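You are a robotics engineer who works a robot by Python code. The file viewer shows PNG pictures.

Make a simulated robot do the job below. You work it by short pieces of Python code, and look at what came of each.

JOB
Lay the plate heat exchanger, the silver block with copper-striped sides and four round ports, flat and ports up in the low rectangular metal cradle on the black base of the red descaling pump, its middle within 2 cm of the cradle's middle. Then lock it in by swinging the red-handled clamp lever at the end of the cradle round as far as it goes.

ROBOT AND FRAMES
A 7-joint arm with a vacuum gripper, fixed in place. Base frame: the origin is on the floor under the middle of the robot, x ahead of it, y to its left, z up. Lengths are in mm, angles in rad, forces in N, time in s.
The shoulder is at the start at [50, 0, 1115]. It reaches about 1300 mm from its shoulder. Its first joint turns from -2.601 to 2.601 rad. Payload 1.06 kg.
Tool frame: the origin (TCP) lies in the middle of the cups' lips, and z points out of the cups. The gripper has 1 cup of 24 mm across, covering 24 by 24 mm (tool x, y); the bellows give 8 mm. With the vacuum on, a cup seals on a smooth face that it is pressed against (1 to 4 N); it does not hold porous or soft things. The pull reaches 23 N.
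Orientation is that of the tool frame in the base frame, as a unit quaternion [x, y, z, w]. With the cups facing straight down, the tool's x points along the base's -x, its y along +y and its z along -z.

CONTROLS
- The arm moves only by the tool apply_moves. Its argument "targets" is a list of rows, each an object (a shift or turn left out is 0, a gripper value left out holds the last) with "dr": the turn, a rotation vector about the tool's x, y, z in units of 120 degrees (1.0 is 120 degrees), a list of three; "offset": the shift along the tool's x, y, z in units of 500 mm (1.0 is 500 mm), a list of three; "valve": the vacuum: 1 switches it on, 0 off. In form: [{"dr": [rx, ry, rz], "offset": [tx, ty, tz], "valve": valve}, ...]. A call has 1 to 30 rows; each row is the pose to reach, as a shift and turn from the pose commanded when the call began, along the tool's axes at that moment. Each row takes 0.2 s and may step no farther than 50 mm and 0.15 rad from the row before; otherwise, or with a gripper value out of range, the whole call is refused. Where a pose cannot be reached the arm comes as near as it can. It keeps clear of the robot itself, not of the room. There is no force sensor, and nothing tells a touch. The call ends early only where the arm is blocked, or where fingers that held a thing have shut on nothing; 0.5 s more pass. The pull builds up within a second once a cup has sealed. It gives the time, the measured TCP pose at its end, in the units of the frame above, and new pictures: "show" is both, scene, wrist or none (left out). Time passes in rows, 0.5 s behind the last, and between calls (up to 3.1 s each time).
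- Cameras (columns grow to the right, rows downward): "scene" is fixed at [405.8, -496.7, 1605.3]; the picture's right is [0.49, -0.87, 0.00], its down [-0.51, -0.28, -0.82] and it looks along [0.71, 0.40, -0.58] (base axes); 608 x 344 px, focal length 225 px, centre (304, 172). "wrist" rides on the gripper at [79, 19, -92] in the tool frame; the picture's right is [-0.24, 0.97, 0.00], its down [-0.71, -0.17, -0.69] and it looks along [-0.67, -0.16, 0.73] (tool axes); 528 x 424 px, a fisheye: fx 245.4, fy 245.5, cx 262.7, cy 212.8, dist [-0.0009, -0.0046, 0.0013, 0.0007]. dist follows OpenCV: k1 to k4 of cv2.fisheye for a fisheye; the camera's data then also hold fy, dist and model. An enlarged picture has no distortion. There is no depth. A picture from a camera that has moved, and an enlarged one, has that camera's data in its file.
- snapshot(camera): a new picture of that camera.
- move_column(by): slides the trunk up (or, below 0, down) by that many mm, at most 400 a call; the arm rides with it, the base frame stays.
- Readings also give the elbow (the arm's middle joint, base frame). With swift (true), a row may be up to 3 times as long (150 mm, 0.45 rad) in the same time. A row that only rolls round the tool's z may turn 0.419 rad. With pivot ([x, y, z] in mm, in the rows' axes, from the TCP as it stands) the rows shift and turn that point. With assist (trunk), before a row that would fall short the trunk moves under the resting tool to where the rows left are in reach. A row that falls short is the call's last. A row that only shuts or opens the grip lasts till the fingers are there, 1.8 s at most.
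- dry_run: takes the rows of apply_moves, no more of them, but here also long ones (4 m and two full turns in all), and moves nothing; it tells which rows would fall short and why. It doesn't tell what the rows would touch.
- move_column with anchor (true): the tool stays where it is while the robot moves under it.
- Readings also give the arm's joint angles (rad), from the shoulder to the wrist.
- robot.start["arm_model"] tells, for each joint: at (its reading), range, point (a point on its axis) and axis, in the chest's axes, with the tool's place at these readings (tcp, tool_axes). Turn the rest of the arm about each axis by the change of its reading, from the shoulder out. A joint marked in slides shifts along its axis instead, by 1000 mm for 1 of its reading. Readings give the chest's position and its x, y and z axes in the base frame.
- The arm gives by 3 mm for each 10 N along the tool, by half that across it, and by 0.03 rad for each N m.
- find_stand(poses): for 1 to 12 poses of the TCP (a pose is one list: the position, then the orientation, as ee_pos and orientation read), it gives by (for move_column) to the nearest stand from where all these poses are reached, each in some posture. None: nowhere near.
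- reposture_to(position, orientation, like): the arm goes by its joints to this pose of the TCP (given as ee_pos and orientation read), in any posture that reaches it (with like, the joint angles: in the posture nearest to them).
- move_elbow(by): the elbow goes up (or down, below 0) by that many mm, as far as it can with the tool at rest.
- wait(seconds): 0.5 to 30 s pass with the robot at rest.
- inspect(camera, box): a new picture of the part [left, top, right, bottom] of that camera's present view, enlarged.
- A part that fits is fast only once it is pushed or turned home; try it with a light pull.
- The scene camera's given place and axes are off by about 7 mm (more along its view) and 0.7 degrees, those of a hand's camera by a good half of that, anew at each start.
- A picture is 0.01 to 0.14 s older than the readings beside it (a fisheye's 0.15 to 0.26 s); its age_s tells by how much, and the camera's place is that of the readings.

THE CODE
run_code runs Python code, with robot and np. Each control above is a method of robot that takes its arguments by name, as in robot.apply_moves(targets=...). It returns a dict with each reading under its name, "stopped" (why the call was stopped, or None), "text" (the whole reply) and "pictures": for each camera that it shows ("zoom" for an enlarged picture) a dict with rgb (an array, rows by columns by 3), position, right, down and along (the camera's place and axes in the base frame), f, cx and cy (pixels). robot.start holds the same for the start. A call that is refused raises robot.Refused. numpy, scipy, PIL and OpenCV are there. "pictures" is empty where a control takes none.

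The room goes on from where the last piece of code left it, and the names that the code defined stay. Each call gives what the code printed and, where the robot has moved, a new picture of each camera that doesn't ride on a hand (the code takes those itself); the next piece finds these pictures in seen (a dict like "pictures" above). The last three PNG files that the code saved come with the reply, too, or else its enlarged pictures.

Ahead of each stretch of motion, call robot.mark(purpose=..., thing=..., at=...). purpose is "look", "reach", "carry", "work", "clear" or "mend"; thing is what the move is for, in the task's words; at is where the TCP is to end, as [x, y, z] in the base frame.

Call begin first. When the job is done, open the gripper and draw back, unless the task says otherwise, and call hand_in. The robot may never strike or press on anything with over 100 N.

Request:
begin()

```text
The code runs in /workdir/runs/start0.
time: 0.0
ee_pos: [516.4, 439.3, 1125.7]
orientation: [0.001, 1.0, 0.0, 0.0]
joint angles: [-0.756, 1.878, 0.096, 0.096, 0.0, -1.878, 0.756]
elbow: [445.0, 372.0, 1287.2]
trunk travel left (down, up): [-610.0, 100.0]
chest position: [-0.3, 0.3, 1115.1]
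chest axes: [[1.0, 0.0, 0.0], [0.0, 1.0, -0.0001], [0.0, 0.0001, 1.0]]
at 0 s; pictures: scene
```

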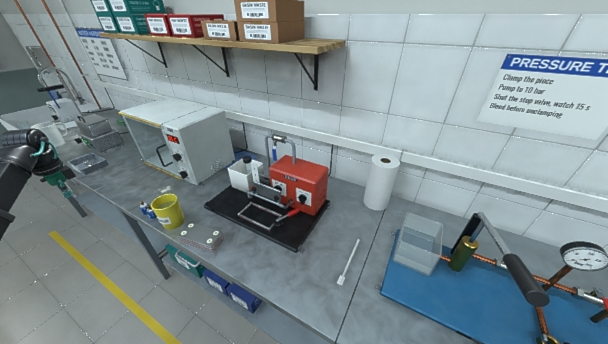

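```python
from PIL import Image
print(robot.start.keys())
print(robot.start['arm_model'])
def sv(p,name):
    Image.fromarray(np.asarray(p['rgb']).astype(np.uint8)).save(name)
r=robot.inspect(camera='scene',box=[195,130,335,260]); z1=r['pictures']['zoom']; sv(z1,'z1.png')
print({k:v for k,v in z1.items() if k!='rgb'}, z1['rgb'].shape)
r=robot.inspect(camera='scene',box=[160,205,240,265]); z2=r['pictures']['zoom']; sv(z2,'z2.png')
r=robot.snapshot(camera='wrist'); w0=r['pictures']['wrist']; sv(w0,'w0.png')
print({k:v for k,v in w0.items() if k!='rgb'})
```

```text
dict_keys(['stopped', 'text', 'time', 'ee_pos', 'orientation', 'joint angles', 'elbow', 'trunk travel left (down, up)', 'chest position', 'chest axes', 'pictures', 'arm_model'])
{'at': [-0.75503, 1.87763, 0.09617, 0.09617, 0.0, -1.87745, 0.75503], 'range': [[-2.56563, 2.56563], [0.66323, 2.40855], [0.0, 0.31416], [0.0, 0.31416], [-2.86234, 2.86234], [-2.00713, 2.00713], [-3.00197, 3.00197]], 'point': [[50.0, -0.1, -129.9], [50.0, -0.1, 0.1], [366.8, 297.8, 137.8], [447.4, 373.7, 172.9], [447.4, 373.7, 172.9], [516.8, 439.0, 203.1], [516.8, 439.0, 138.1]], 'axis': [[0.0, 0.0001, -1.0], [0.6853, -0.7283, -0.0001], [0.6943, 0.6532, 0.302], [0.6943, 0.6532, 0.302], [0.6943, 0.6532, 0.302], [0.6852, -0.7283, -0.0001], [0.0, 0.0001, -1.0]], 'slides': [False, False, True, True, False, False, False], 'tcp': [516.8, 439.1, 10.1], 'tool_axes': [[-1.0, 0.0001, 0.0], [0.0001, 1.0, 0.0001], [0.0, 0.0001, -1.0]]}
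{'position': array([ 405.8, -496.7, 1605.3]), 'right': array([ 0.4879, -0.8729,  0.    ]), 'down': array([-0.5057, -0.2827, -0.8151]), 'along': array([ 0.7115,  0.3977, -0.5793]), 'f': 596.1, 'cx': 407.2, 'cy': 111.1, 'age_s': 0.054} (344, 608, 3)
{'position': array([ 439.4,  459.9, 1216.6]), 'right': array([ 0.236 ,  0.9717, -0.001 ]), 'down': array([ 0.7076, -0.1712,  0.6855]), 'along': array([ 0.666 , -0.1624, -0.7281]), 'f': 245.4, 'cx': 262.7, 'cy': 212.8, 'fy': 245.5, 'dist': array([-0.0009, -0.0046,  0.0013,  0.0007]), 'model': 'fisheye', 'age_s': 0.183}
at 0 s; pictures: z1.png, z2.png, w0.png
```

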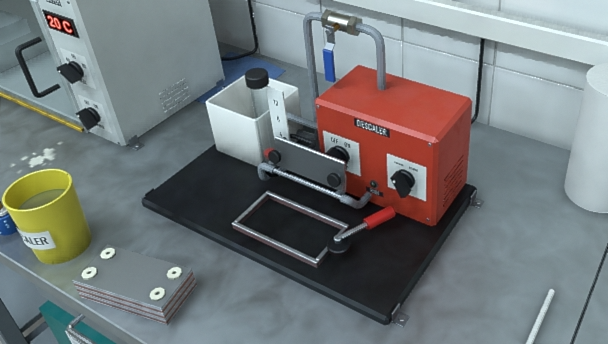

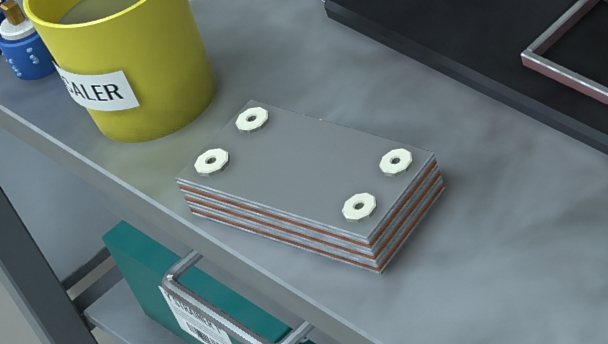

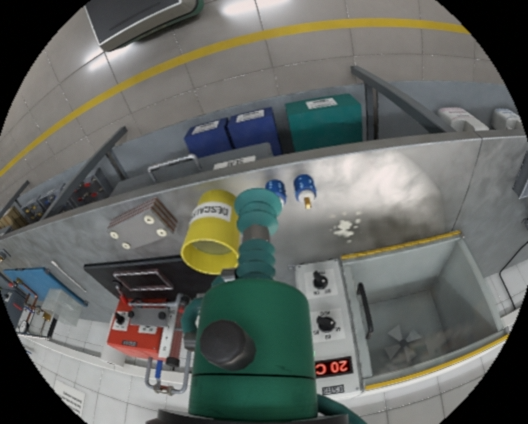

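```python
r=robot.inspect(camera='scene',box=[232,192,308,238]); z3=r['pictures']['zoom']; sv(z3,'z3.png')
r=robot.inspect(camera='wrist',box=[100,185,190,260]); w1=r['pictures']['zoom']; sv(w1,'w1.png')
print({k:v for k,v in w1.items() if k!='rgb'}, w1['rgb'].shape)
r=robot.inspect(camera='wrist',box=[95,250,195,330]); w2=r['pictures']['zoom']; sv(w2,'w2.png')
print({k:v for k,v in w2.items() if k!='rgb'}, w2['rgb'].shape)
print({k:v for k,v in z2.items() if k!='rgb'})
print({k:v for k,v in z3.items() if k!='rgb'})
```

```text
{'position': array([ 439.4,  459.9, 1216.6]), 'right': array([ 0.236 ,  0.9717, -0.001 ]), 'down': array([ 0.7076, -0.1712,  0.6855]), 'along': array([ 0.666 , -0.1624, -0.7281]), 'f': 1078.9, 'cx': 857.1, 'cy': 212.0, 'age_s': 0.183} (528, 528, 3)
{'position': array([ 439.4,  459.9, 1216.6]), 'right': array([ 0.236 ,  0.9717, -0.001 ]), 'down': array([ 0.7076, -0.1712,  0.6855]), 'along': array([ 0.666 , -0.1624, -0.7281]), 'f': 850.2, 'cx': 770.6, 'cy': -71.9, 'age_s': 0.183} (528, 528, 3)
{'position': array([ 405.8, -496.7, 1605.3]), 'right': array([ 0.4879, -0.8729,  0.    ]), 'down': array([-0.5057, -0.2827, -0.8151]), 'along': array([ 0.7115,  0.3977, -0.5793]), 'f': 1291.6, 'cx': 900.3, 'cy': -189.2, 'age_s': 0.054}
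{'position': array([ 405.8, -496.7, 1605.3]), 'right': array([ 0.4879, -0.8729,  0.    ]), 'down': array([-0.5057, -0.2827, -0.8151]), 'along': array([ 0.7115,  0.3977, -0.5793]), 'f': 1684.7, 'cx': 558.3, 'cy': -149.6, 'age_s': 0.054}
at 0 s; pictures: z3.png, w1.png, w2.png
```

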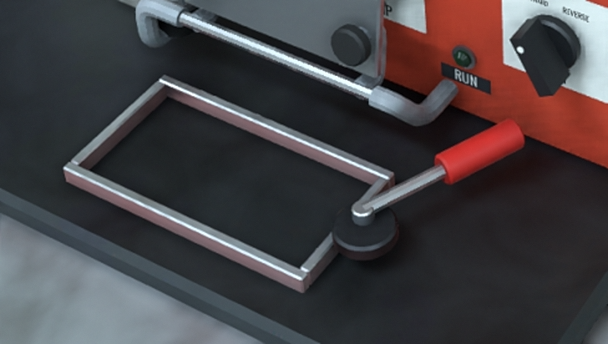

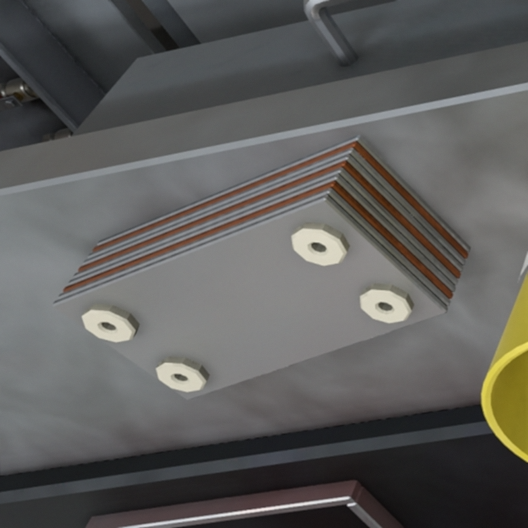

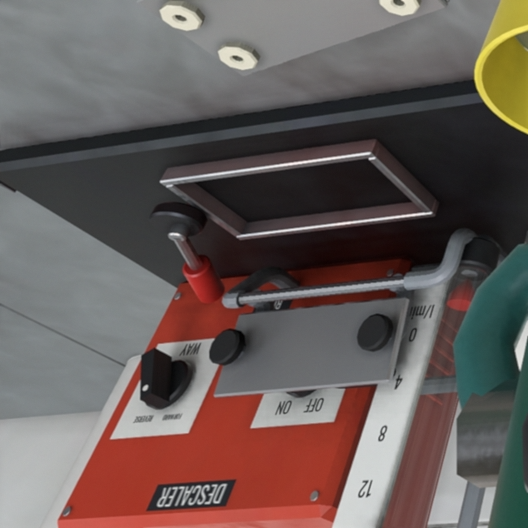

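```python
import cv2
np.set_printoptions(precision=2,suppress=True)
def ray(p,u,v):
    if p.get('model')=='fisheye':
        K=np.array([[p['f'],0,p['cx']],[0,p['fy'],p['cy']],[0,0,1]])
        x,y=cv2.fisheye.undistortPoints(np.array([[[u,v]]],float),K,np.array(p['dist'],float))[0,0]
    else:
        x=(u-p['cx'])/p['f']; y=(v-p['cy'])/p['f']
    d=np.array(p['right'])*x+np.array(p['down'])*y+np.array(p['along'])
    return np.array(p['position'],float), d/np.linalg.norm(d)
def tri(*obs):
    A=np.zeros((3,3));b=np.zeros(3);rs=[]
    for p,u,v in obs:
        o,d=ray(p,u,v);M=np.eye(3)-np.outer(d,d);A+=M;b+=M@o;rs.append((o,M))
    X=np.linalg.solve(A,b)
    return X,[round(float(np.linalg.norm(M@(X-o))),1) for o,M in rs]
def onz(p,u,v,z):
    o,d=ray(p,u,v);return o+d*(z-o[2])/d[2]
def proj(p,X):
    d=np.array(X,float)-p['position'];c=np.array([d@p['right'],d@p['down'],d@p['along']])
    if p.get('model')=='fisheye':
        K=np.array([[p['f'],0,p['cx']],[0,p['fy'],p['cy']],[0,0,1]])
        return cv2.fisheye.distortPoints(np.array([[c[:2]/c[2]]]),K,np.array(p['dist'],float))[0,0]
    return np.array([p['cx']+p['f']*c[0]/c[2],p['cy']+p['f']*c[1]/c[2]])
for n,a,b in [('A',(252,119),(385,305)),('B',(211,161),(318,246)),('C',(359,206),(107,325)),('D',(395,161),(179,376)),
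  ('cB',(176,180),(328,197)),('cA',(251,99),(447,311)),('cC',(369,240),(53,303)),('cD',(435,152),(189,399))]:
    print(n,*tri((z2,*a),(w1,*b)))
for n,a,b in [('++',(163,76),(437,213)),('-+',(64,166),(375,150)),('--',(303,277),(160,181)),('+-',(395,175),(238,238)),('pivot',(362,208),(176,236)),('handle end',(515,133),(209,293))]:
    print(n,*tri((z3,*a),(w2,*b)))
```

```text
A [716.61 189.75 915.92] [2.5, 2.5]
B [678.87 182.64 916.18] [2.6, 2.6]
C [701.18  67.97 915.63] [2.1, 2.1]
D [738.32  75.36 915.89] [2.0, 2.0]
cB [660.32 195.81 909.86] [3.3, 3.3]
cA [730.12 209.65 911.97] [2.3, 2.3]
cC [688.91  47.29 909.18] [2.3, 2.3]
cD [759.56  61.95 910.62] [2.0, 2.0]
++ [948.27  81.36 902.18] [1.6, 1.6]
-+ [862.7   82.08 901.49] [1.3, 1.3]
-- [862.43 -86.22 902.49] [0.8, 0.8]
+- [948.16 -87.57 902.33] [1.1, 1.1]
pivot [904.63 -96.53 921.17] [0.9, 0.9]
handle end [ 994.44 -139.57  920.23] [0.8, 0.8]
at 0 s; pictures: none, as the robot has not moved
```

```python
r=robot.inspect(camera='scene',box=[0,120,110,230]); z4=r['pictures']['zoom']; sv(z4,'z4.png')
r=robot.inspect(camera='scene',box=[266,203,304,230]); z5=r['pictures']['zoom']; sv(z5,'z5.png')
r=robot.inspect(camera='wrist',box=[105,260,180,310]); w3=r['pictures']['zoom']; sv(w3,'w3.png')
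print({k:v for k,v in z5.items() if k!='rgb'})
```

```text
{'position': array([ 405.8, -496.7, 1605.3]), 'right': array([ 0.49, -0.87,  0.  ]), 'down': array([-0.51, -0.28, -0.82]), 'along': array([ 0.71,  0.4 , -0.58]), 'f': 2870.3, 'cx': 546.1, 'cy': -395.0, 'age_s': 0.054}
at 0 s; pictures: z4.png, z5.png, w3.png
```

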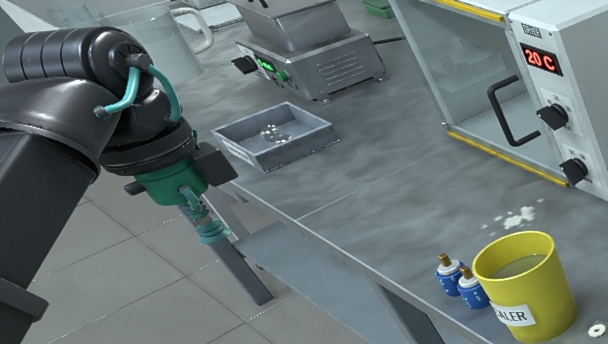

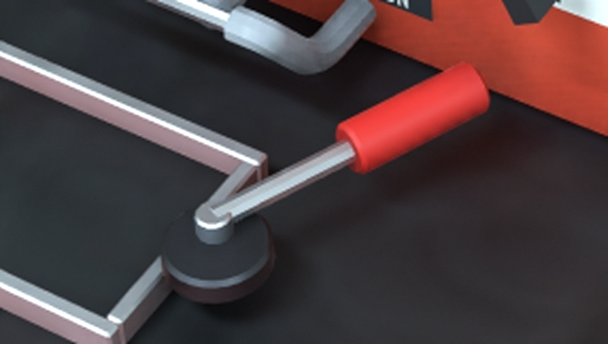

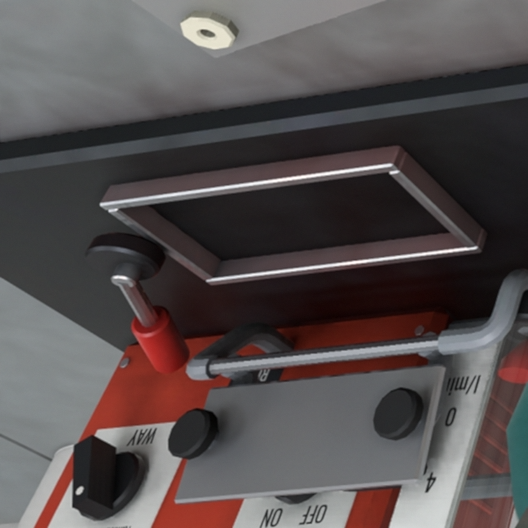

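```python
r=robot.inspect(camera='scene',box=[240,170,330,225]); z6=r['pictures']['zoom']; sv(z6,'z6.png')
r=robot.inspect(camera='scene',box=[28,155,80,200]); z7=r['pictures']['zoom']; sv(z7,'z7.png')
print({k:v for k,v in z7.items() if k!='rgb'})
for dz in [0,20,40,60,80,100,128,193]:
    print(dz,proj(z7,[516.4,439.3,1125.7+dz]))
print('cam',proj(z7,[439.4,459.9,1216.6]))
print(proj(w0,[516.4,439.3,1125.7]))
```

```text
{'position': array([ 405.8, -496.7, 1605.3]), 'right': array([ 0.49, -0.87,  0.  ]), 'down': array([-0.51, -0.28, -0.82]), 'along': array([ 0.71,  0.4 , -0.58]), 'f': 1722.2, 'cx': 2215.1, 'cy': 130.0, 'age_s': 0.054}
0 [411.84 296.33]
20 [382.71 259.87]
40 [352.62 222.21]
60 [321.53 183.3 ]
80 [289.38 143.06]
100 [256.12 101.44]
128 [207.58  40.69]
193 [  85.06 -112.66]
cam [-24.43 210.45]
[259.14 204.07]
at 0 s; pictures: z6.png, z7.png
```

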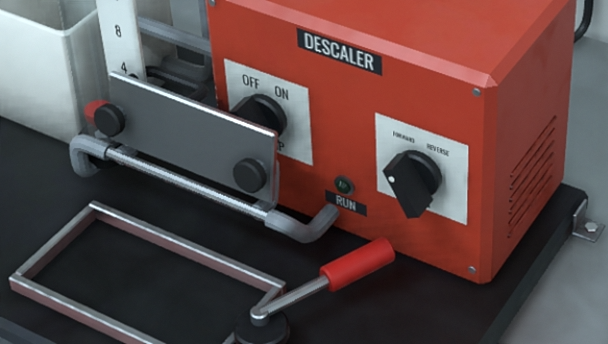

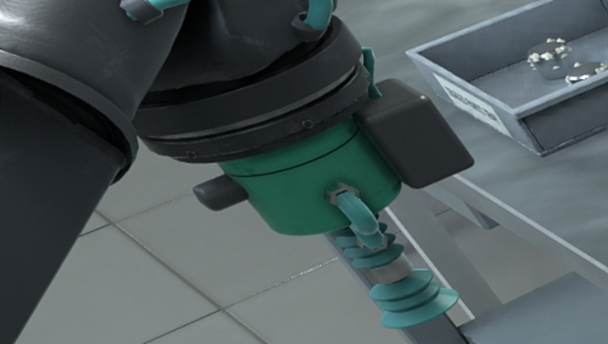

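```python
for n,a,b in [('plate top +y',(110,73),(392,381)),('plate top -y',(274,133),(214,397)),('knob +y',(107,121),(374,333)),('knob -y',(248,176),(225,347)),
 ('way dot',(391,179),(145,388)),('screw top -y',(476,93),(66,511)),('screw bottom -y',(472,269),(177,295)),('pipe',(270,217),(232,301))]:
    print(n,*tri((z6,*a),(w2,*b)))
# gripper box corners, assume y offsets
def ony(p,u,v,y):
    o,d=ray(p,u,v);return o+d*(y-o[1])/d[1]
for uv in [(474,162),(416,187),(364,120),(424,97)]:
    print([ony(z7,*uv,439.3+dy)-[516.4,439.3,1125.7] for dy in (-10,-15,-20)])
print('bottom of exch', tri((z2,380,273),(w1,96,245)), tri((z2,192,212),(w1,358,138)))
print('bottom of cradle', tri((z3,303,292),(w2,166,168)), tri((z3,66,180),(w2,376,139)))
```

```text
plate top +y [ 973.07   68.09 1008.49] [1.8, 1.8]
plate top -y [ 972.72  -68.68 1009.44] [0.5, 0.5]
knob +y [952.7   57.83 984.24] [1.7, 1.7]
knob -y [953.51 -59.33 983.51] [1.0, 1.0]
way dot [ 987.47 -148.15  992.74] [0.6, 0.6]
screw top -y [1014.98 -193.78 1061.54] [0.1, 0.1]
screw bottom -y [1015.91 -194.04  907.98] [0.1, 0.1]
pipe [955.57 -72.71 950.07] [0.1, 0.1]
[array([ 41.09, -10.  ,  47.84]), array([ 40.27, -15.  ,  50.18]), array([ 39.45, -20.  ,  52.51])]
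[array([ 21.21, -10.  ,  47.82]), array([ 20.5 , -15.  ,  50.15]), array([ 19.79, -20.  ,  52.48])]
[array([ 20.95, -10.  ,  81.83]), array([ 20.24, -15.  ,  83.98]), array([ 19.53, -20.  ,  86.12])]
[array([ 40.4 , -10.  ,  81.44]), array([ 39.58, -15.  ,  83.59]), array([ 38.77, -20.  ,  85.74])]
bottom of exch (array([688.52,  48.14, 874.83]), [2.5, 2.5]) (array([660.04, 196.16, 875.52]), [2.7, 2.7])
bottom of cradle (array([861.02, -86.3 , 892.6 ]), [1.2, 1.2]) (array([860.89,  80.58, 893.28]), [1.9, 1.9])
at 0 s; pictures: none, as the robot has not moved
```

```python
from scipy.spatial.transform import Rotation as Rot, Slerp
from scipy.interpolate import CubicSpline, PchipInterpolator
R0=Rot.from_quat([0,1,0,0])
cmd={'p':np.array(robot.start['ee_pos'],float),'R':Rot.from_quat(robot.start['orientation'])}
print(robot.start['ee_pos'],robot.start['orientation'])
def Rz(deg): return Rot.from_euler('z',deg,degrees=True)
def rows_of(poses,valve=None):
    rows=[]
    for i,(p,R) in enumerate(poses):
        row={'offset':(cmd['R'].inv().apply(np.array(p)-cmd['p'])/500).tolist(),'dr':((cmd['R'].inv()*R).as_rotvec()/np.radians(120)).tolist()}
        v=valve[i] if isinstance(valve,list) else valve
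        if v is not None: row['valve']=v
        rows.append(row)
    return rows
log=[]
def go(poses,valve=None,show='wrist'):
    r=robot.apply_moves(targets=rows_of(poses,valve),show=show)
    cmd['p']=np.array(poses[-1][0],float);cmd['R']=poses[-1][1]
    print(r['text'])
    print('cmd',cmd['p'],'err',np.array(r['ee_pos'])-cmd['p'],'rot err deg',np.degrees((Rot.from_quat(r['orientation'])*cmd['R'].inv()).as_rotvec()))
    log.append(r);return r
def bez(ctrl,R1,n,ease=True):
    P=np.array([cmd['p']]+[np.array(c,float) for c in ctrl])
    ts=np.linspace(0,1,400);C=[]
    for t in ts:
        Q=P.copy()
        while len(Q)>1: Q=Q[:-1]*(1-t)+Q[1:]*t
        C.append(Q[0])
    C=np.array(C);s=np.r_[0,np.cumsum(np.linalg.norm(np.diff(C,axis=0),axis=1))];s/=s[-1]
    sl=Slerp([0,1],Rot.concatenate([cmd['R'],R1]));out=[]
    for i in range(1,n+1):
        u=i/n
        if ease:u=0.5-0.5*np.cos(np.pi*u)
        out.append((np.array([np.interp(u,s,C[:,k]) for k in range(3)]),sl(min(u,1))))
    return out
print('yellow cup rim centre',tri((z1,37,190),(w0,210,256)))
print('pipe elbow',onz(z6,308,234,950),onz(z6,333,211,950))
path=bez([[630,260,1125],[709,129,1080],[709,129,985]],Rz(10.9)*R0,15)
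print(np.array([p for p,_ in path]))
print(robot.dry_run(targets=rows_of(path+[([709,129,905],Rz(10.9)*R0),([905,-3,980],R0),([905,-3,925],R0)]))['text'])
```

```text
[516.4, 439.3, 1125.7] [0.001, 1.0, 0.0, 0.0]
yellow cup rim centre (array([711.79, 309.27, 992.88]), [1.5, 1.5])
pipe elbow [ 954.4 -103.6  950. ] [ 980.88 -106.33  950.  ]
[[ 518.88  435.39 1125.68]
 [ 526.19  423.83 1125.53]
 [ 538.    405.13 1125.01]
 [ 553.77  380.09 1123.73]
 [ 572.76  349.83 1121.21]
 [ 594.06  315.74 1116.87]
 [ 616.65  279.44 1110.08]
 [ 639.36  242.76 1100.22]
 [ 660.92  207.78 1086.66]
 [ 679.9   176.83 1068.96]
 [ 694.7   152.57 1047.31]
 [ 703.98  137.3  1023.83]
 [ 707.98  130.69 1003.16]
 [ 708.94  129.11  989.62]
 [ 709.    129.    985.  ]]
every row is in reach
at 0 s; pictures: scene
```

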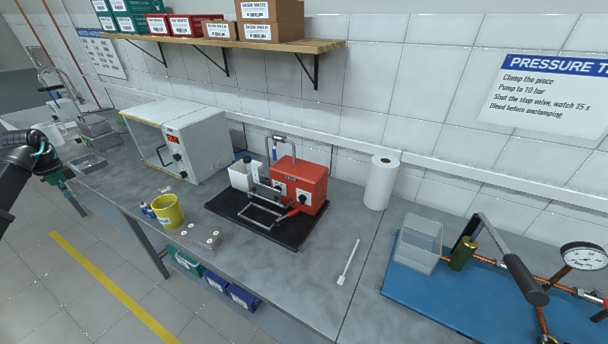

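```python
cmd['R']=R0
robot.mark(purpose='reach',thing='plate heat exchanger',at=[709,129,908])
path=bez([[630,260,1125],[709,129,1080],[709,129,985]],Rz(10.9)*R0,15)
r1=go(path); wa=r1['pictures']['wrist']; sv(wa,'wa.png')
```

```text
time: 3.4
ee_pos: [708.7, 129.2, 985.7]
orientation: [-0.094, 0.996, -0.001, -0.001]
joint angles: [-0.195, 1.665, 0.098, 0.098, 0.0, -1.669, 0.007]
elbow: [612.0, 112.0, 1170.7]
joints allow a turn about the tool's z of: [2.967, -2.967]
trunk travel left (down, up): [-610.0, 100.0]
chest position: [-0.3, 0.4, 1115.1]
chest axes: [[1.0, 0.0, 0.0], [0.0, 1.0, -0.0002], [0.0, 0.0002, 1.0]]
cmd [709. 129. 985.] err [-0.3  0.2  0.7] rot err deg [-0.12  0.1  -0.12]
at 3 s; pictures: scene, wa.png
```

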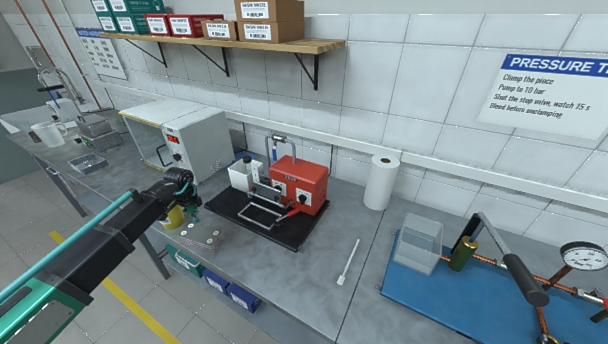

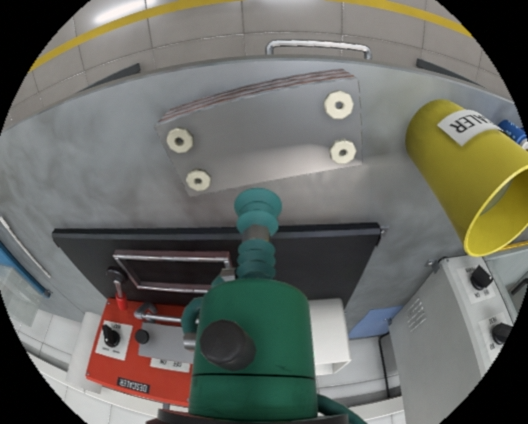

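```python
wa1=robot.inspect(camera='wrist',box=[150,50,375,250])['pictures']['zoom']; sv(wa1,'wa1.png')
wa2=robot.inspect(camera='wrist',box=[100,235,240,330])['pictures']['zoom']; sv(wa2,'wa2.png')
za=robot.inspect(camera='scene',box=[160,185,240,260])['pictures']['zoom']; sv(za,'za.png')
for p in (wa1,wa2,za): print({k:v for k,v in p.items() if k!='rgb'})
```

```text
{'position': array([ 628.2,  136.1, 1076.9]), 'right': array([ 0.05,  1.  , -0.  ]), 'down': array([ 0.73, -0.03,  0.68]), 'along': array([ 0.68, -0.04, -0.73]), 'f': 443.8, 'cx': 264.4, 'cy': 418.2, 'age_s': 0.178}
{'position': array([ 628.2,  136.1, 1076.9]), 'right': array([ 0.05,  1.  , -0.  ]), 'down': array([ 0.73, -0.03,  0.68]), 'along': array([ 0.68, -0.04, -0.73]), 'f': 681.8, 'cx': 591.1, 'cy': 19.9, 'age_s': 0.178}
{'position': array([ 405.8, -496.7, 1605.3]), 'right': array([ 0.49, -0.87,  0.  ]), 'down': array([-0.51, -0.28, -0.82]), 'along': array([ 0.71,  0.4 , -0.58]), 'f': 1033.3, 'cx': 781.0, 'cy': -59.6, 'age_s': 0.049}
at 3 s; pictures: wa1.png, wa2.png, za.png
```

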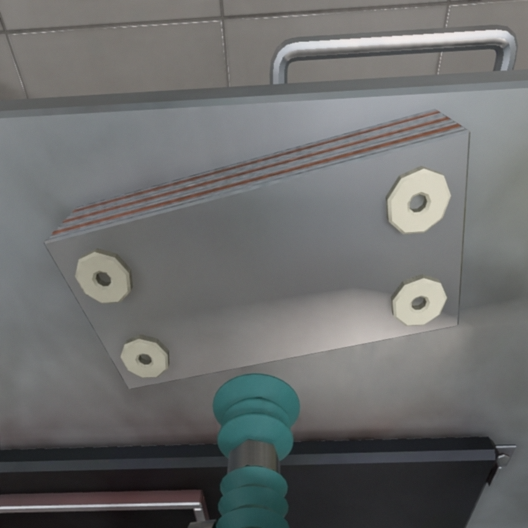

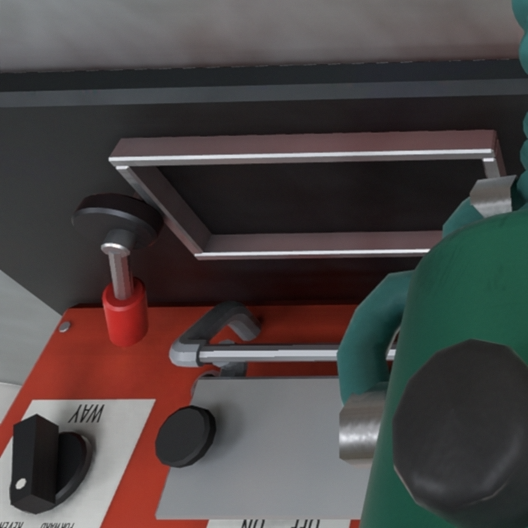

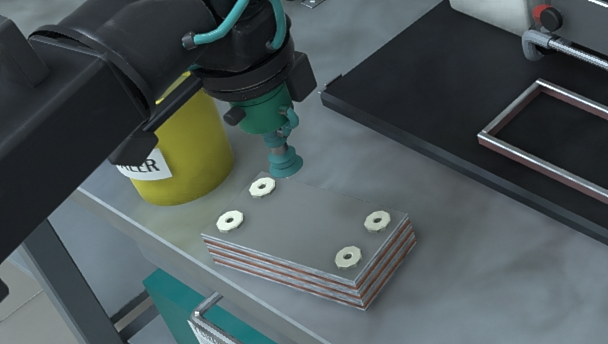

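```python
from PIL import ImageDraw
def crop(p,cx,cy,h=40,S=5,marks=()):
    im=Image.fromarray(np.asarray(p['rgb']).astype(np.uint8)).crop((cx-h,cy-h,cx+h,cy+h)).resize((2*h*S,2*h*S),Image.BICUBIC)
    d=ImageDraw.Draw(im)
    for u,v in marks:
        x=(u-(cx-h)+.5)*S;y=(v-(cy-h)+.5)*S
        d.ellipse([x-1.5,y-1.5,x+1.5,y+1.5],fill=(255,0,255))
    return im
def tile(ims,name,cols=3):
    w,h=ims[0].size;rows=(len(ims)+cols-1)//cols
    T=Image.new('RGB',(w*cols,h*rows))
    for i,m in enumerate(ims):T.paste(m.resize((w,h)),((i%cols)*w,(i//cols)*h))
    T.save(name)
def circ(p,c,r,shift=(0,0),n=24):
    return [proj(p,np.array(c)+r*np.array([np.cos(a),np.sin(a),0]))+shift for a in np.linspace(0,2*np.pi,n,endpoint=False)]
t0=np.array(robot.start['ee_pos']);t1=np.array(r1['ee_pos'])
ims=[]
for p,t,uv,h,S in [(z7,t0,(420,308),50,4),(za,t1,(287,167),25,8),(wa1,t1,(256.5,406),50,4)]:
    print(proj(p,t))
    ims.append(crop(p,int(uv[0]),int(uv[1]),h,S,circ(p,t,12,np.array(uv)-proj(p,t))))
tile(ims,'t.png')
```

```text
[411.84 296.33]
[280.82 159.92]
[254.68 406.65]
at 3 s; pictures: t.png
```

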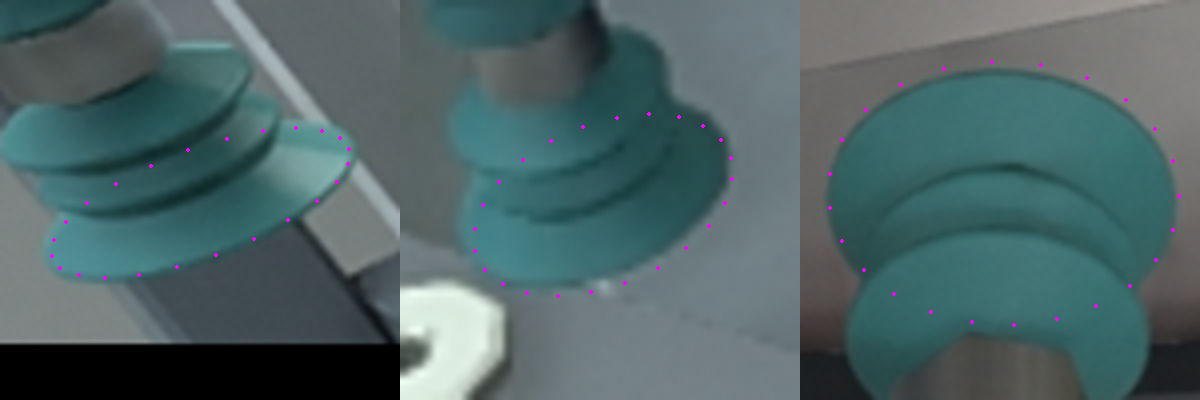

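```python
from scipy.optimize import least_squares
def corr(p,e,n=None):
    # e: mount error in camera axes (mm, deg); n: per-view world noise
    B=np.array([p['right'],p['down'],p['along']]).T
    q=dict(p);pos=np.array(p['position'])+B@e[:3];B2=B@Rot.from_rotvec(np.radians(e[3:6])).as_matrix()
    if n is not None:
        pos=pos+n[:3];B2=Rot.from_rotvec(np.radians(n[3:6])).as_matrix()@B2
    q['position']=pos;q['right'],q['down'],q['along']=B2.T
    return q
def R2(a): return Rz(a).as_matrix()
SG={'A':(1,1),'B':(-1,1),'C':(-1,-1),'D':(1,-1)}
def model(g):
    P={}
    for k,(sx,sy) in SG.items():
        c=np.array([g['ex'],g['ey'],0]);R=R2(g['eyaw'])
        P['p'+k]=c+R@[sx*g['pw'],sy*g['pl'],g['pz']]
        P['c'+k]=c+R@[sx*g['ew'],sy*g['el'],g['ez']]
        P['b'+k]=c+R@[sx*g['ew'],sy*g['el'],g['bz']]
        c=np.array([g['kx'],g['ky'],0]);R=R2(g['kyaw'])
        P['k'+k]=c+R@[sx*g['kw'],sy*g['kl'],g['kz']]
        P['kb'+k]=c+R@[sx*g['kw'],sy*g['kl'],g['kbz']]
    for k in free: P[k]=np.array([g[k+a] for a in 'xyz'])
    P.update(fixed);return P
g0=dict(ex=709,ey=129,eyaw=10.9,pw=19,pl=58,pz=916,ew=36,el=75,ez=910,bz=875,kx=905,ky=-3,kyaw=0,kw=43,kl=84,kz=902,kbz=893)
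free={'piv':(905,-97,921),'dot':(987,-148,993),'scr':(1016,-194,908),'kn':(953,-59,983),'pt':(973,-69,1009)}
fixed={'t0':t0,'t1':t1}
obs=[]
def add(p,view,d,s=1.0):
    for k,uv in d.items(): obs.append((p,view,k,np.array(uv,float),s))
add(z2,'s',dict(pA=(252,119),pB=(211,161),pC=(359,206),pD=(395,161),cB=(176,180),cA=(251,99),cC=(369,240),cD=(435,152),bC=(380,273),bB=(192,212)))
add(w1,'w0',dict(pA=(385,305),pB=(318,246),pC=(107,325),pD=(179,376),cB=(328,197),cA=(447,311),cC=(53,303),cD=(189,399),bC=(96,245),bB=(358,138)))
add(wa1,'wa',dict(pA=(419,302),pB=(419,202),pC=(103,278),pD=(145,359),cB=(469,130),cA=(458,324),cC=(45,242),cD=(129,389),bB=(437,110),bC=(73,210)))
add(z3,'s',dict(kA=(163,76),kB=(64,166),kC=(303,277),kD=(395,175),kbC=(303,292),kbB=(66,180),piv=(362,208)),1.5)
add(w2,'w0',dict(kA=(437,213),kB=(375,150),kC=(160,181),kD=(238,238),kbC=(166,168),kbB=(376,139),piv=(176,236),dot=(145,388),scr=(177,295),kn=(225,347),pt=(214,397)),1.5)
add(z6,'s',dict(dot=(391,179),scr=(472,269),kn=(248,176),pt=(274,133)),1.5)
add(wa2,'wa',dict(kC=(108,158),kD=(196,259),kB=(496,150),kbC=(121,138),kbB=(496,130),piv=(115,248),dot=(21,484),scr=(65,326),kn=(183,437),pt=(156,518)),1.5)
add(z7,'s',dict(t0=(419.3,307.7)),1.5);add(za,'s',dict(t1=(286,165.7)),1);add(wa1,'wa',dict(t1=(256,407.5)),1.5)
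def bundle():
    for k,v in free.items():
        for a,x in zip('xyz',v): g0.setdefault(k+a,x)
    keys=list(g0);views=sorted({o[1] for o in obs}-{'s'})
    x0=np.r_[[g0[k] for k in keys],np.zeros(12+6*len(views))];n=len(keys)
    def res(x):
        P=model(dict(zip(keys,x)));es=x[n:n+6];ew=x[n+6:n+12];N=dict(zip(views,x[n+12:].reshape(-1,6)));out=[];C={}
        for p,v,k,uv,s in obs:
            if id(p) not in C: C[id(p)]=corr(p,es) if v=='s' else corr(p,ew,N[v])
            out+=list((proj(C[id(p)],P[k])-uv)/s)
        out+=list(es/[4,4,7,.5,.5,.5])+list(ew/[2.5,2.5,4,.3,.3,.3])
        for v in views: out+=list(N[v]/[.4,.4,.4,.1,.1,.1])
        return np.array(out)
    S=least_squares(res,x0,loss='soft_l1');sd=np.sqrt(np.diag(np.linalg.inv(S.jac.T@S.jac)))
    print({k:(round(float(a),1),round(float(b),1)) for k,a,b in zip(keys,S.x,sd)})
    print('scene',S.x[n:n+6],'wrist',S.x[n+6:n+12],sd[n+6:n+12],'rms',np.sqrt(np.mean(S.fun**2)))
    f=S.fun[:2*len(obs)].reshape(-1,2)
    print([(o[1],o[2],e.round(1)) for o,e in zip(obs,f) if np.abs(e).max()>1.8])
    return dict(zip(keys,S.x)),S.x[n:n+6],S.x[n+6:n+12],dict(zip(views,S.x[n+12:].reshape(-1,6)))
G,es,ew,NV=bundle()
```

```text
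{'ex': (705.3, 0.7), 'ey': (131.0, 0.5), 'eyaw': (10.9, 0.2), 'pw': (19.0, 0.2), 'pl': (58.1, 0.2), 'pz': (921.8, 1.0), 'ew': (35.6, 0.2), 'el': (74.7, 0.2), 'ez': (917.0, 1.0), 'bz': (882.1, 1.0), 'kx': (899.2, 1.5), 'ky': (0.4, 0.9), 'kyaw': (-0.1, 0.2), 'kw': (42.8, 0.4), 'kl': (83.3, 0.4), 'kz': (908.5, 1.3), 'kbz': (898.3, 1.4), 'pivx': (898.7, 1.6), 'pivy': (-92.7, 1.1), 'pivz': (926.9, 1.4), 'dotx': (981.3, 2.0), 'doty': (-143.8, 1.4), 'dotz': (997.6, 1.4), 'scrx': (1008.6, 2.3), 'scry': (-188.7, 1.6), 'scrz': (913.7, 1.7), 'knx': (947.8, 1.8), 'kny': (-56.0, 1.2), 'knz': (988.5, 1.3), 'ptx': (967.1, 1.8), 'pty': (-65.3, 1.2), 'ptz': (1013.6, 1.3)}
scene [-1.71  0.22  6.88  0.07 -0.3   0.32] wrist [-0.09 -0.01 -4.96  0.2  -0.13 -0.25] [0.69 0.73 1.1  0.17 0.14 0.15] rms 0.6584135540577676
[('s', 'cC', array([-2.4, -1.6])), ('w0', 'cB', array([-2.2, -1.1]))]
at 3 s; pictures: none, as the robot has not moved
```

```python
robot.mark(purpose='reach',thing='plate heat exchanger',at=[705.4,131,912.5])
path=bez([[705.4,131,960],[705.4,131,935],[705.4,131,912.5]],Rz(10.9)*R0,7)
r2=go(path,valve=[0,0,0,0,0,1,1]); wb=r2['pictures']['wrist']; sv(wb,'wb.png')
wb1=robot.inspect(camera='wrist',box=[105,100,420,320])['pictures']['zoom']; sv(wb1,'wb1.png')
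zb=robot.inspect(camera='scene',box=[160,205,240,265])['pictures']['zoom']; sv(zb,'zb.png')
```

```text
time: 5.2
ee_pos: [707.8, 131.1, 915.0]
orientation: [-0.094, 0.996, 0.0, 0.001]
joint angles: [-0.197, 1.559, 0.094, 0.094, 0.0, -1.559, 0.009]
elbow: [608.1, 112.7, 1107.9]
joints allow a turn about the tool's z of: [2.967, -2.967]
trunk travel left (down, up): [-610.0, 100.0]
chest position: [-0.8, 0.2, 1115.2]
chest axes: [[1.0, 0.0, 0.0005], [0.0, 1.0, 0.0], [-0.0005, 0.0, 1.0]]
cmd [705.4 131.  912.5] err [2.4 0.1 2.5] rot err deg [ 0.01 -0.11 -0.12]
at 5 s; pictures: scene, wb.png, wb1.png, zb.png
```

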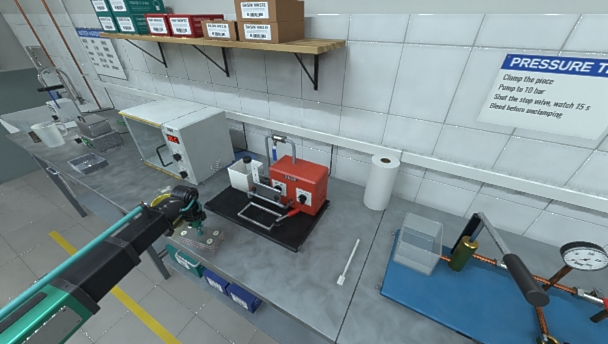

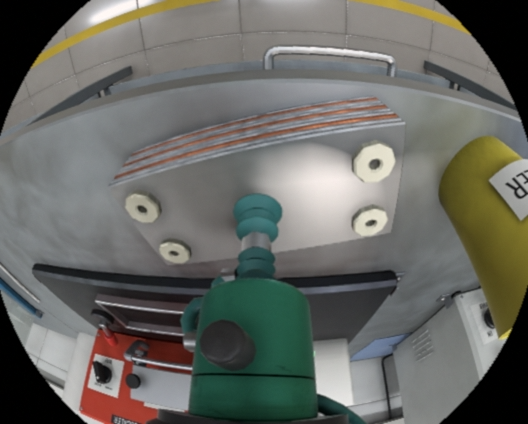

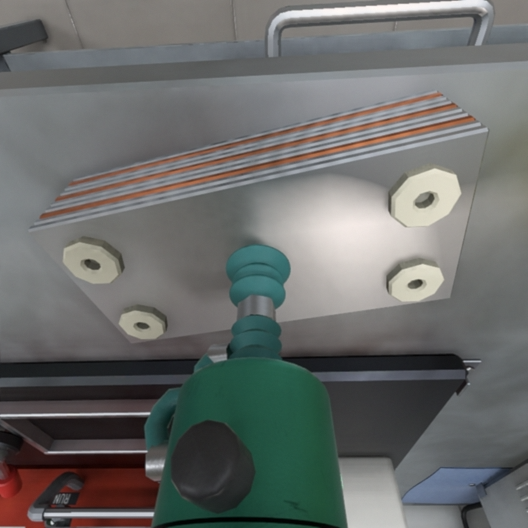

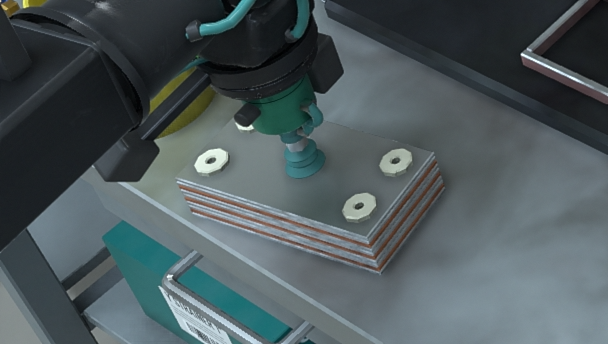

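```python
add(wb1,'wb',dict(pA=(416,283),pB=(425,199),pC=(92,264),pD=(143,325),cB=(488,128),cA=(451,298),cC=(29,230),cD=(132,344),bB=(440,91),bC=(73,180)))
G,es,ew,NV=bundle()
s=robot.snapshot(camera='wrist');print(s['text'])
wb2=robot.inspect(camera='wrist',box=[80,285,200,400])['pictures']['zoom']; sv(wb2,'wb2.png')
print(wb1['position'],wb2['position'])
```

```text
{'ex': (705.8, 0.7), 'ey': (130.8, 0.5), 'eyaw': (11.0, 0.2), 'pw': (19.1, 0.2), 'pl': (58.2, 0.2), 'pz': (921.4, 0.9), 'ew': (35.7, 0.2), 'el': (74.8, 0.2), 'ez': (916.9, 0.9), 'bz': (881.7, 1.0), 'kx': (900.1, 1.4), 'ky': (-0.1, 0.9), 'kyaw': (-0.1, 0.2), 'kw': (42.9, 0.4), 'kl': (83.4, 0.4), 'kz': (908.7, 1.2), 'kbz': (898.5, 1.3), 'pivx': (899.5, 1.5), 'pivy': (-93.3, 1.1), 'pivz': (927.3, 1.3), 'dotx': (982.1, 1.9), 'doty': (-144.5, 1.4), 'dotz': (998.5, 1.3), 'scrx': (1009.7, 2.2), 'scry': (-189.6, 1.6), 'scrz': (914.5, 1.6), 'knx': (948.6, 1.7), 'kny': (-56.5, 1.1), 'knz': (989.1, 1.3), 'ptx': (967.9, 1.8), 'pty': (-65.8, 1.2), 'ptz': (1014.3, 1.2)}
scene [-2.13 -0.34  4.87  0.1  -0.22  0.24] wrist [ 0.62 -1.36 -5.17  0.1  -0.16 -0.29] [0.95 0.8  1.06 0.15 0.14 0.14] rms 0.8167546505584511
[('s', 'cC', array([-2.4, -1.8])), ('w0', 'cB', array([-2.9, -0.4])), ('wb', 'cA', array([-0.5, -2. ]))]
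taken
[ 626.6  134.7 1006.5] [ 626.6  134.7 1006.5]
at 5 s; pictures: wb2.png
```

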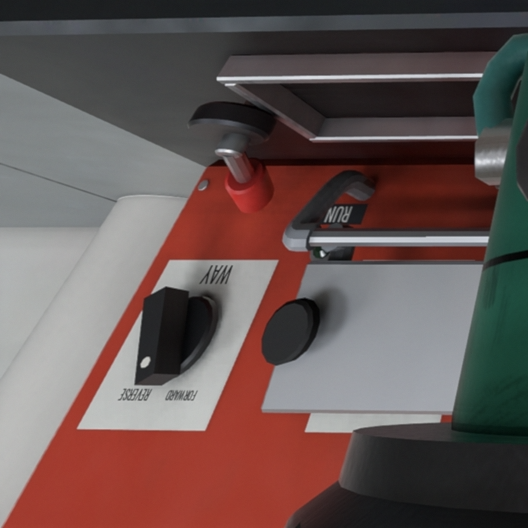

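```python
robot.mark(purpose='carry',thing='plate heat exchanger',at=[901,0,932])
path=bez([[705.4,131,985],[715,120,990],[860,5,985],[896,0,966]],R0,18)
print(np.array([p for p,_ in path]))
r3=go(path,valve=1); wc=r3['pictures']['wrist']; sv(wc,'wc.png')
wc1=robot.inspect(camera='wrist',box=[105,90,420,310])['pictures']['zoom']; sv(wc1,'wc1.png')
zc=robot.inspect(camera='scene',box=[228,180,312,238])['pictures']['zoom']; sv(zc,'zc.png')
```

```text
[[705.4  131.   914.61]
 [705.47 130.93 920.89]
 [705.86 130.54 931.13]
 [707.57 128.98 944.84]
 [713.33 124.02 960.08]
 [725.57 113.92 971.75]
 [741.98 100.83 978.15]
 [760.33  86.6  981.24]
 [779.59  72.05 982.35]
 [799.08  57.75 982.18]
 [818.17  44.2  981.11]
 [836.28  31.85 979.39]
 [852.88  21.14 977.19]
 [867.44  12.43 974.65]
 [879.48   6.03 971.9 ]
 [888.53   2.07 969.16]
 [894.13   0.34 966.92]
 [896.     0.   966.  ]]
time: 9.7
ee_pos: [896.9, -0.5, 966.3]
orientation: [-0.003, 1.0, 0.002, -0.002]
joint angles: [0.0, 1.623, 0.183, 0.183, 0.003, -1.625, -0.005]
elbow: [796.0, -1.3, 1155.7]
joints allow a turn about the tool's z of: [2.967, -2.967]
trunk travel left (down, up): [-610.0, 100.0]
chest position: [0.2, 0.2, 1115.1]
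chest axes: [[1.0, 0.0, -0.0005], [0.0, 1.0, 0.0], [0.0005, 0.0, 1.0]]
cmd [896.   0. 966.] err [ 0.9 -0.5  0.3] rot err deg [0.23 0.23 0.34]
at 10 s; pictures: scene, wc.png, wc1.png, zc.png
```

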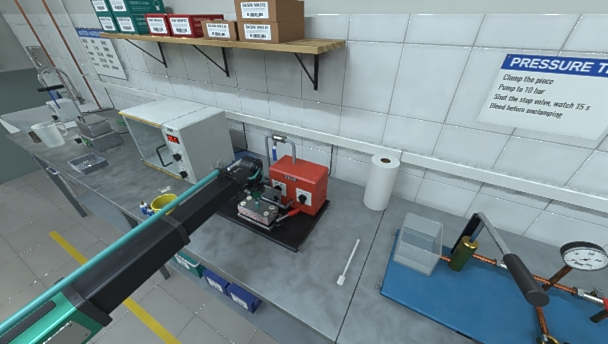

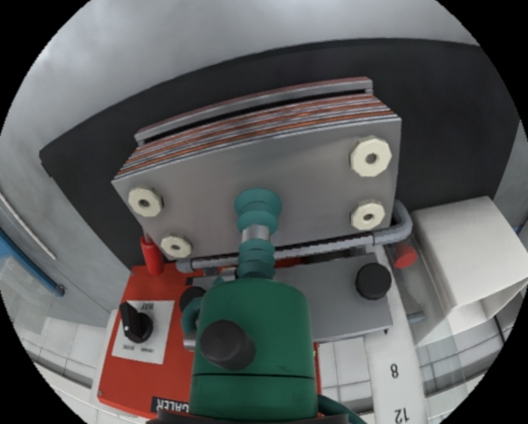

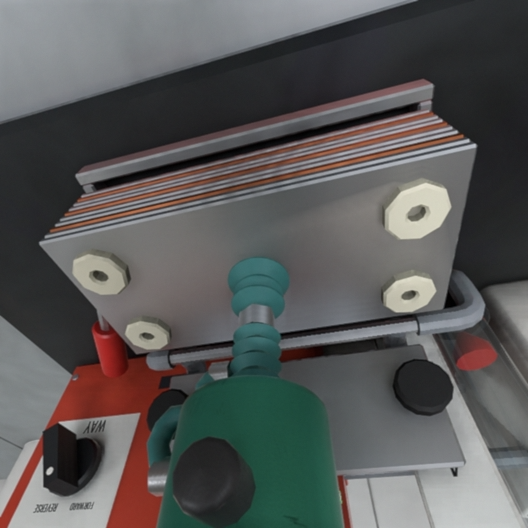

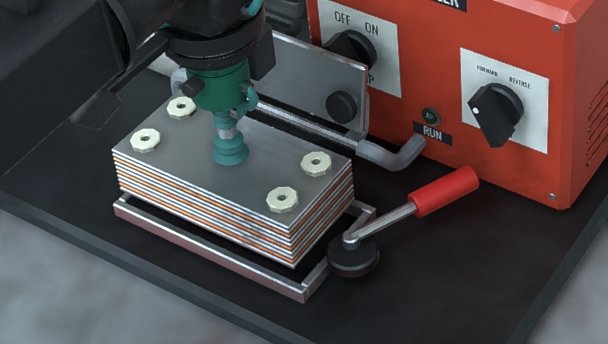

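```python
_model=model
held={}
def model(g):
    P=_model(g)
    for h in held:
        R=Rot.from_rotvec(np.radians([g[h+'rx'],g[h+'ry'],g[h+'rz']])).as_matrix();c=np.array([g[h+a] for a in 'xyz'])
        for k,(sx,sy) in SG.items():
            P[h+'p'+k]=c+R@[sx*g['pw'],sy*g['pl'],g['pz']-g['ez']]
            P[h+'c'+k]=c+R@[sx*g['ew'],sy*g['el'],0]
            P[h+'b'+k]=c+R@[sx*g['ew'],sy*g['el'],g['bz']-g['ez']]
    return P
held['h']=1;g0.update(hx=896,hy=0,hz=966,hrx=0,hry=0,hrz=0)
d1=dict(hpA=(409,295),hpB=(416,212),hpC=(98,276),hpD=(146,336),hcB=(477,144),hcC=(39,243),hbB=(433,112),hbC=(81,196),kB=(434,85),kC=(75,175),kbB=(422,78),kbC=(86,165),dot=(50,471),scr=(76,378))
d2=dict(hpA=(181,105),hpB=(145,138),hpC=(282,197),hpD=(316,161),hcB=(112,150),hcC=(290,229),hcD=(353,159),hbC=(295,268),hbB=(121,188),kC=(304,290),kB=(113,203),kD=(376,208),kbC=(305,303),piv=(351,236),dot=(475,109),scr=(552,196),kn=(340,106))
add(wc1,'wc',d1);add(zc,'s',d2,1.2)
add(wb2,'wb',dict(kC=(216,79),kD=(309,141),kbC=(232,56),piv=(229,152),dot=(146,362),scr=(203,185),kn=(287,334),pt=(261,412)),1.5)
G,es,ew,NV=bundle()
P=model(G)
cw=corr(wc1,ew,NV['wc']);cs=corr(zc,es)
ks=[k for k in P if k[0] in 'hk']
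tile([crop(wc1,*c,40,5,[proj(cw,P[k]) for k in ks]) for c in [(70,205),(445,112)]]+[crop(zc,*c,40,5,[proj(cs,P[k]) for k in ks]) for c in [(130,180),(300,268)]],'t.png',2)
for k in 'ABCD': print(k,P['hb'+k],P['k'+k])
```

```text
{'ex': (705.4, 0.7), 'ey': (130.7, 0.5), 'eyaw': (10.9, 0.1), 'pw': (19.1, 0.1), 'pl': (58.2, 0.2), 'pz': (921.9, 0.9), 'ew': (35.6, 0.1), 'el': (74.8, 0.2), 'ez': (917.5, 0.9), 'bz': (882.1, 0.9), 'kx': (898.8, 1.0), 'ky': (-0.4, 0.7), 'kyaw': (-0.1, 0.2), 'kw': (42.8, 0.4), 'kl': (83.0, 0.3), 'kz': (910.3, 1.1), 'kbz': (899.4, 1.1), 'pivx': (898.6, 1.2), 'pivy': (-93.4, 0.9), 'pivz': (928.4, 1.1), 'dotx': (980.5, 1.4), 'doty': (-144.3, 1.0), 'dotz': (999.7, 1.2), 'scrx': (1008.0, 1.5), 'scry': (-189.2, 1.2), 'scrz': (916.2, 1.3), 'knx': (947.2, 1.3), 'kny': (-56.6, 0.8), 'knz': (990.5, 1.1), 'ptx': (966.3, 1.4), 'pty': (-65.9, 0.9), 'ptz': (1015.5, 1.1), 'hx': (895.1, 0.9), 'hy': (-0.4, 0.7), 'hz': (964.3, 1.1), 'hrx': (0.6, 0.4), 'hry': (-0.5, 0.5), 'hrz': (0.4, 0.3)}
scene [-2.98  0.94  5.85  0.16 -0.22  0.28] wrist [ 1.08 -1.46 -4.93  0.01 -0.26 -0.22] [0.73 0.65 1.07 0.14 0.11 0.12] rms 0.8816766781868193
[('s', 'cC', array([-2.2, -1.6])), ('w0', 'cB', array([-2.8, -0.3])), ('w0', 'kB', array([-2.6,  1.8])), ('wb', 'cA', array([-0.3, -2.1])), ('wb', 'cD', array([-0.4, -2. ])), ('wc', 'hbB', array([-2.4, -1. ])), ('wc', 'kbB', array([2.6, 1.5])), ('wc', 'kbC', array([-1.2,  2. ])), ('s', 'hbC', array([-0.6, -2.3])), ('s', 'hbB', array([-0.6, -2.2])), ('s', 'kC', array([-0.9,  2. ]))]
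A [930.47  75.09 929.98] [941.69  82.49 910.32]
B [859.32  74.58 929.38] [856.17  82.62 910.32]
C [860.39 -75.09 927.73] [855.91 -83.29 910.32]
D [931.55 -74.58 928.34] [941.43 -83.43 910.32]
at 10 s; pictures: t.png
```

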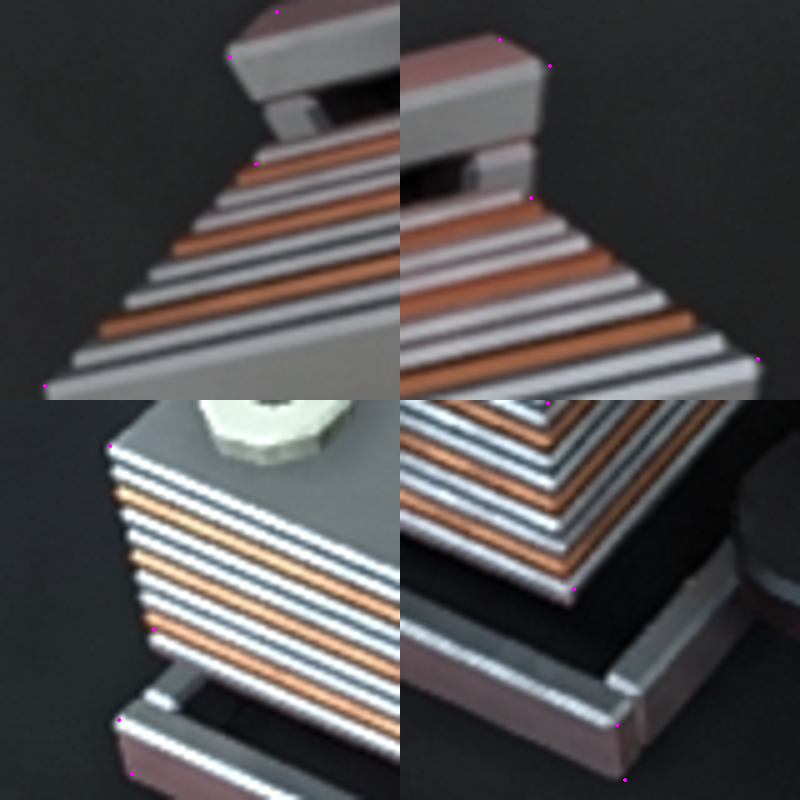

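```python
c5=corr(z5,es)
print('disc centre',onz(c5,218,244,920),'edges',onz(c5,162,248,920),onz(c5,274,248,920))
robot.mark(purpose='carry',thing='plate heat exchanger',at=[899.5,0,933])
path=bez([[899.5,0,962],[899.5,0,955],[899.5,0,945],[899.5,0,933]],Rz(-0.4)*R0,8)
r4=go(path,valve=1); wd=r4['pictures']['wrist']
wd1=robot.inspect(camera='wrist',box=[105,90,420,310])['pictures']['zoom']; sv(wd1,'wd1.png')
zd=robot.inspect(camera='scene',box=[228,180,312,238])['pictures']['zoom']; sv(zd,'zd.png')
wd2=robot.inspect(camera='wrist',box=[70,190,220,390])['pictures']['zoom']; sv(wd2,'wd2.png')
```

```text
disc centre [895.47 -96.85 920.  ] edges [885.64 -82.45 920.  ] [ 902.57 -113.12  920.  ]
time: 11.4
ee_pos: [900.0, 0.5, 940.7]
orientation: [0.001, 1.0, 0.0, 0.0]
joint angles: [0.0, 1.592, 0.185, 0.185, 0.002, -1.592, 0.003]
elbow: [800.4, 0.2, 1131.3]
joints allow a turn about the tool's z of: [2.967, -2.967]
trunk travel left (down, up): [-610.0, 100.0]
chest position: [-1.2, 0.3, 1115.7]
chest axes: [[1.0, 0.0, 0.0008], [0.0, 1.0, 0.0], [-0.0008, 0.0, 1.0]]
cmd [899.5   0.  933. ] err [0.5 0.5 7.7] rot err deg [0.   0.   0.29]
at 11 s; pictures: scene, wd1.png, zd.png, wd2.png
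```

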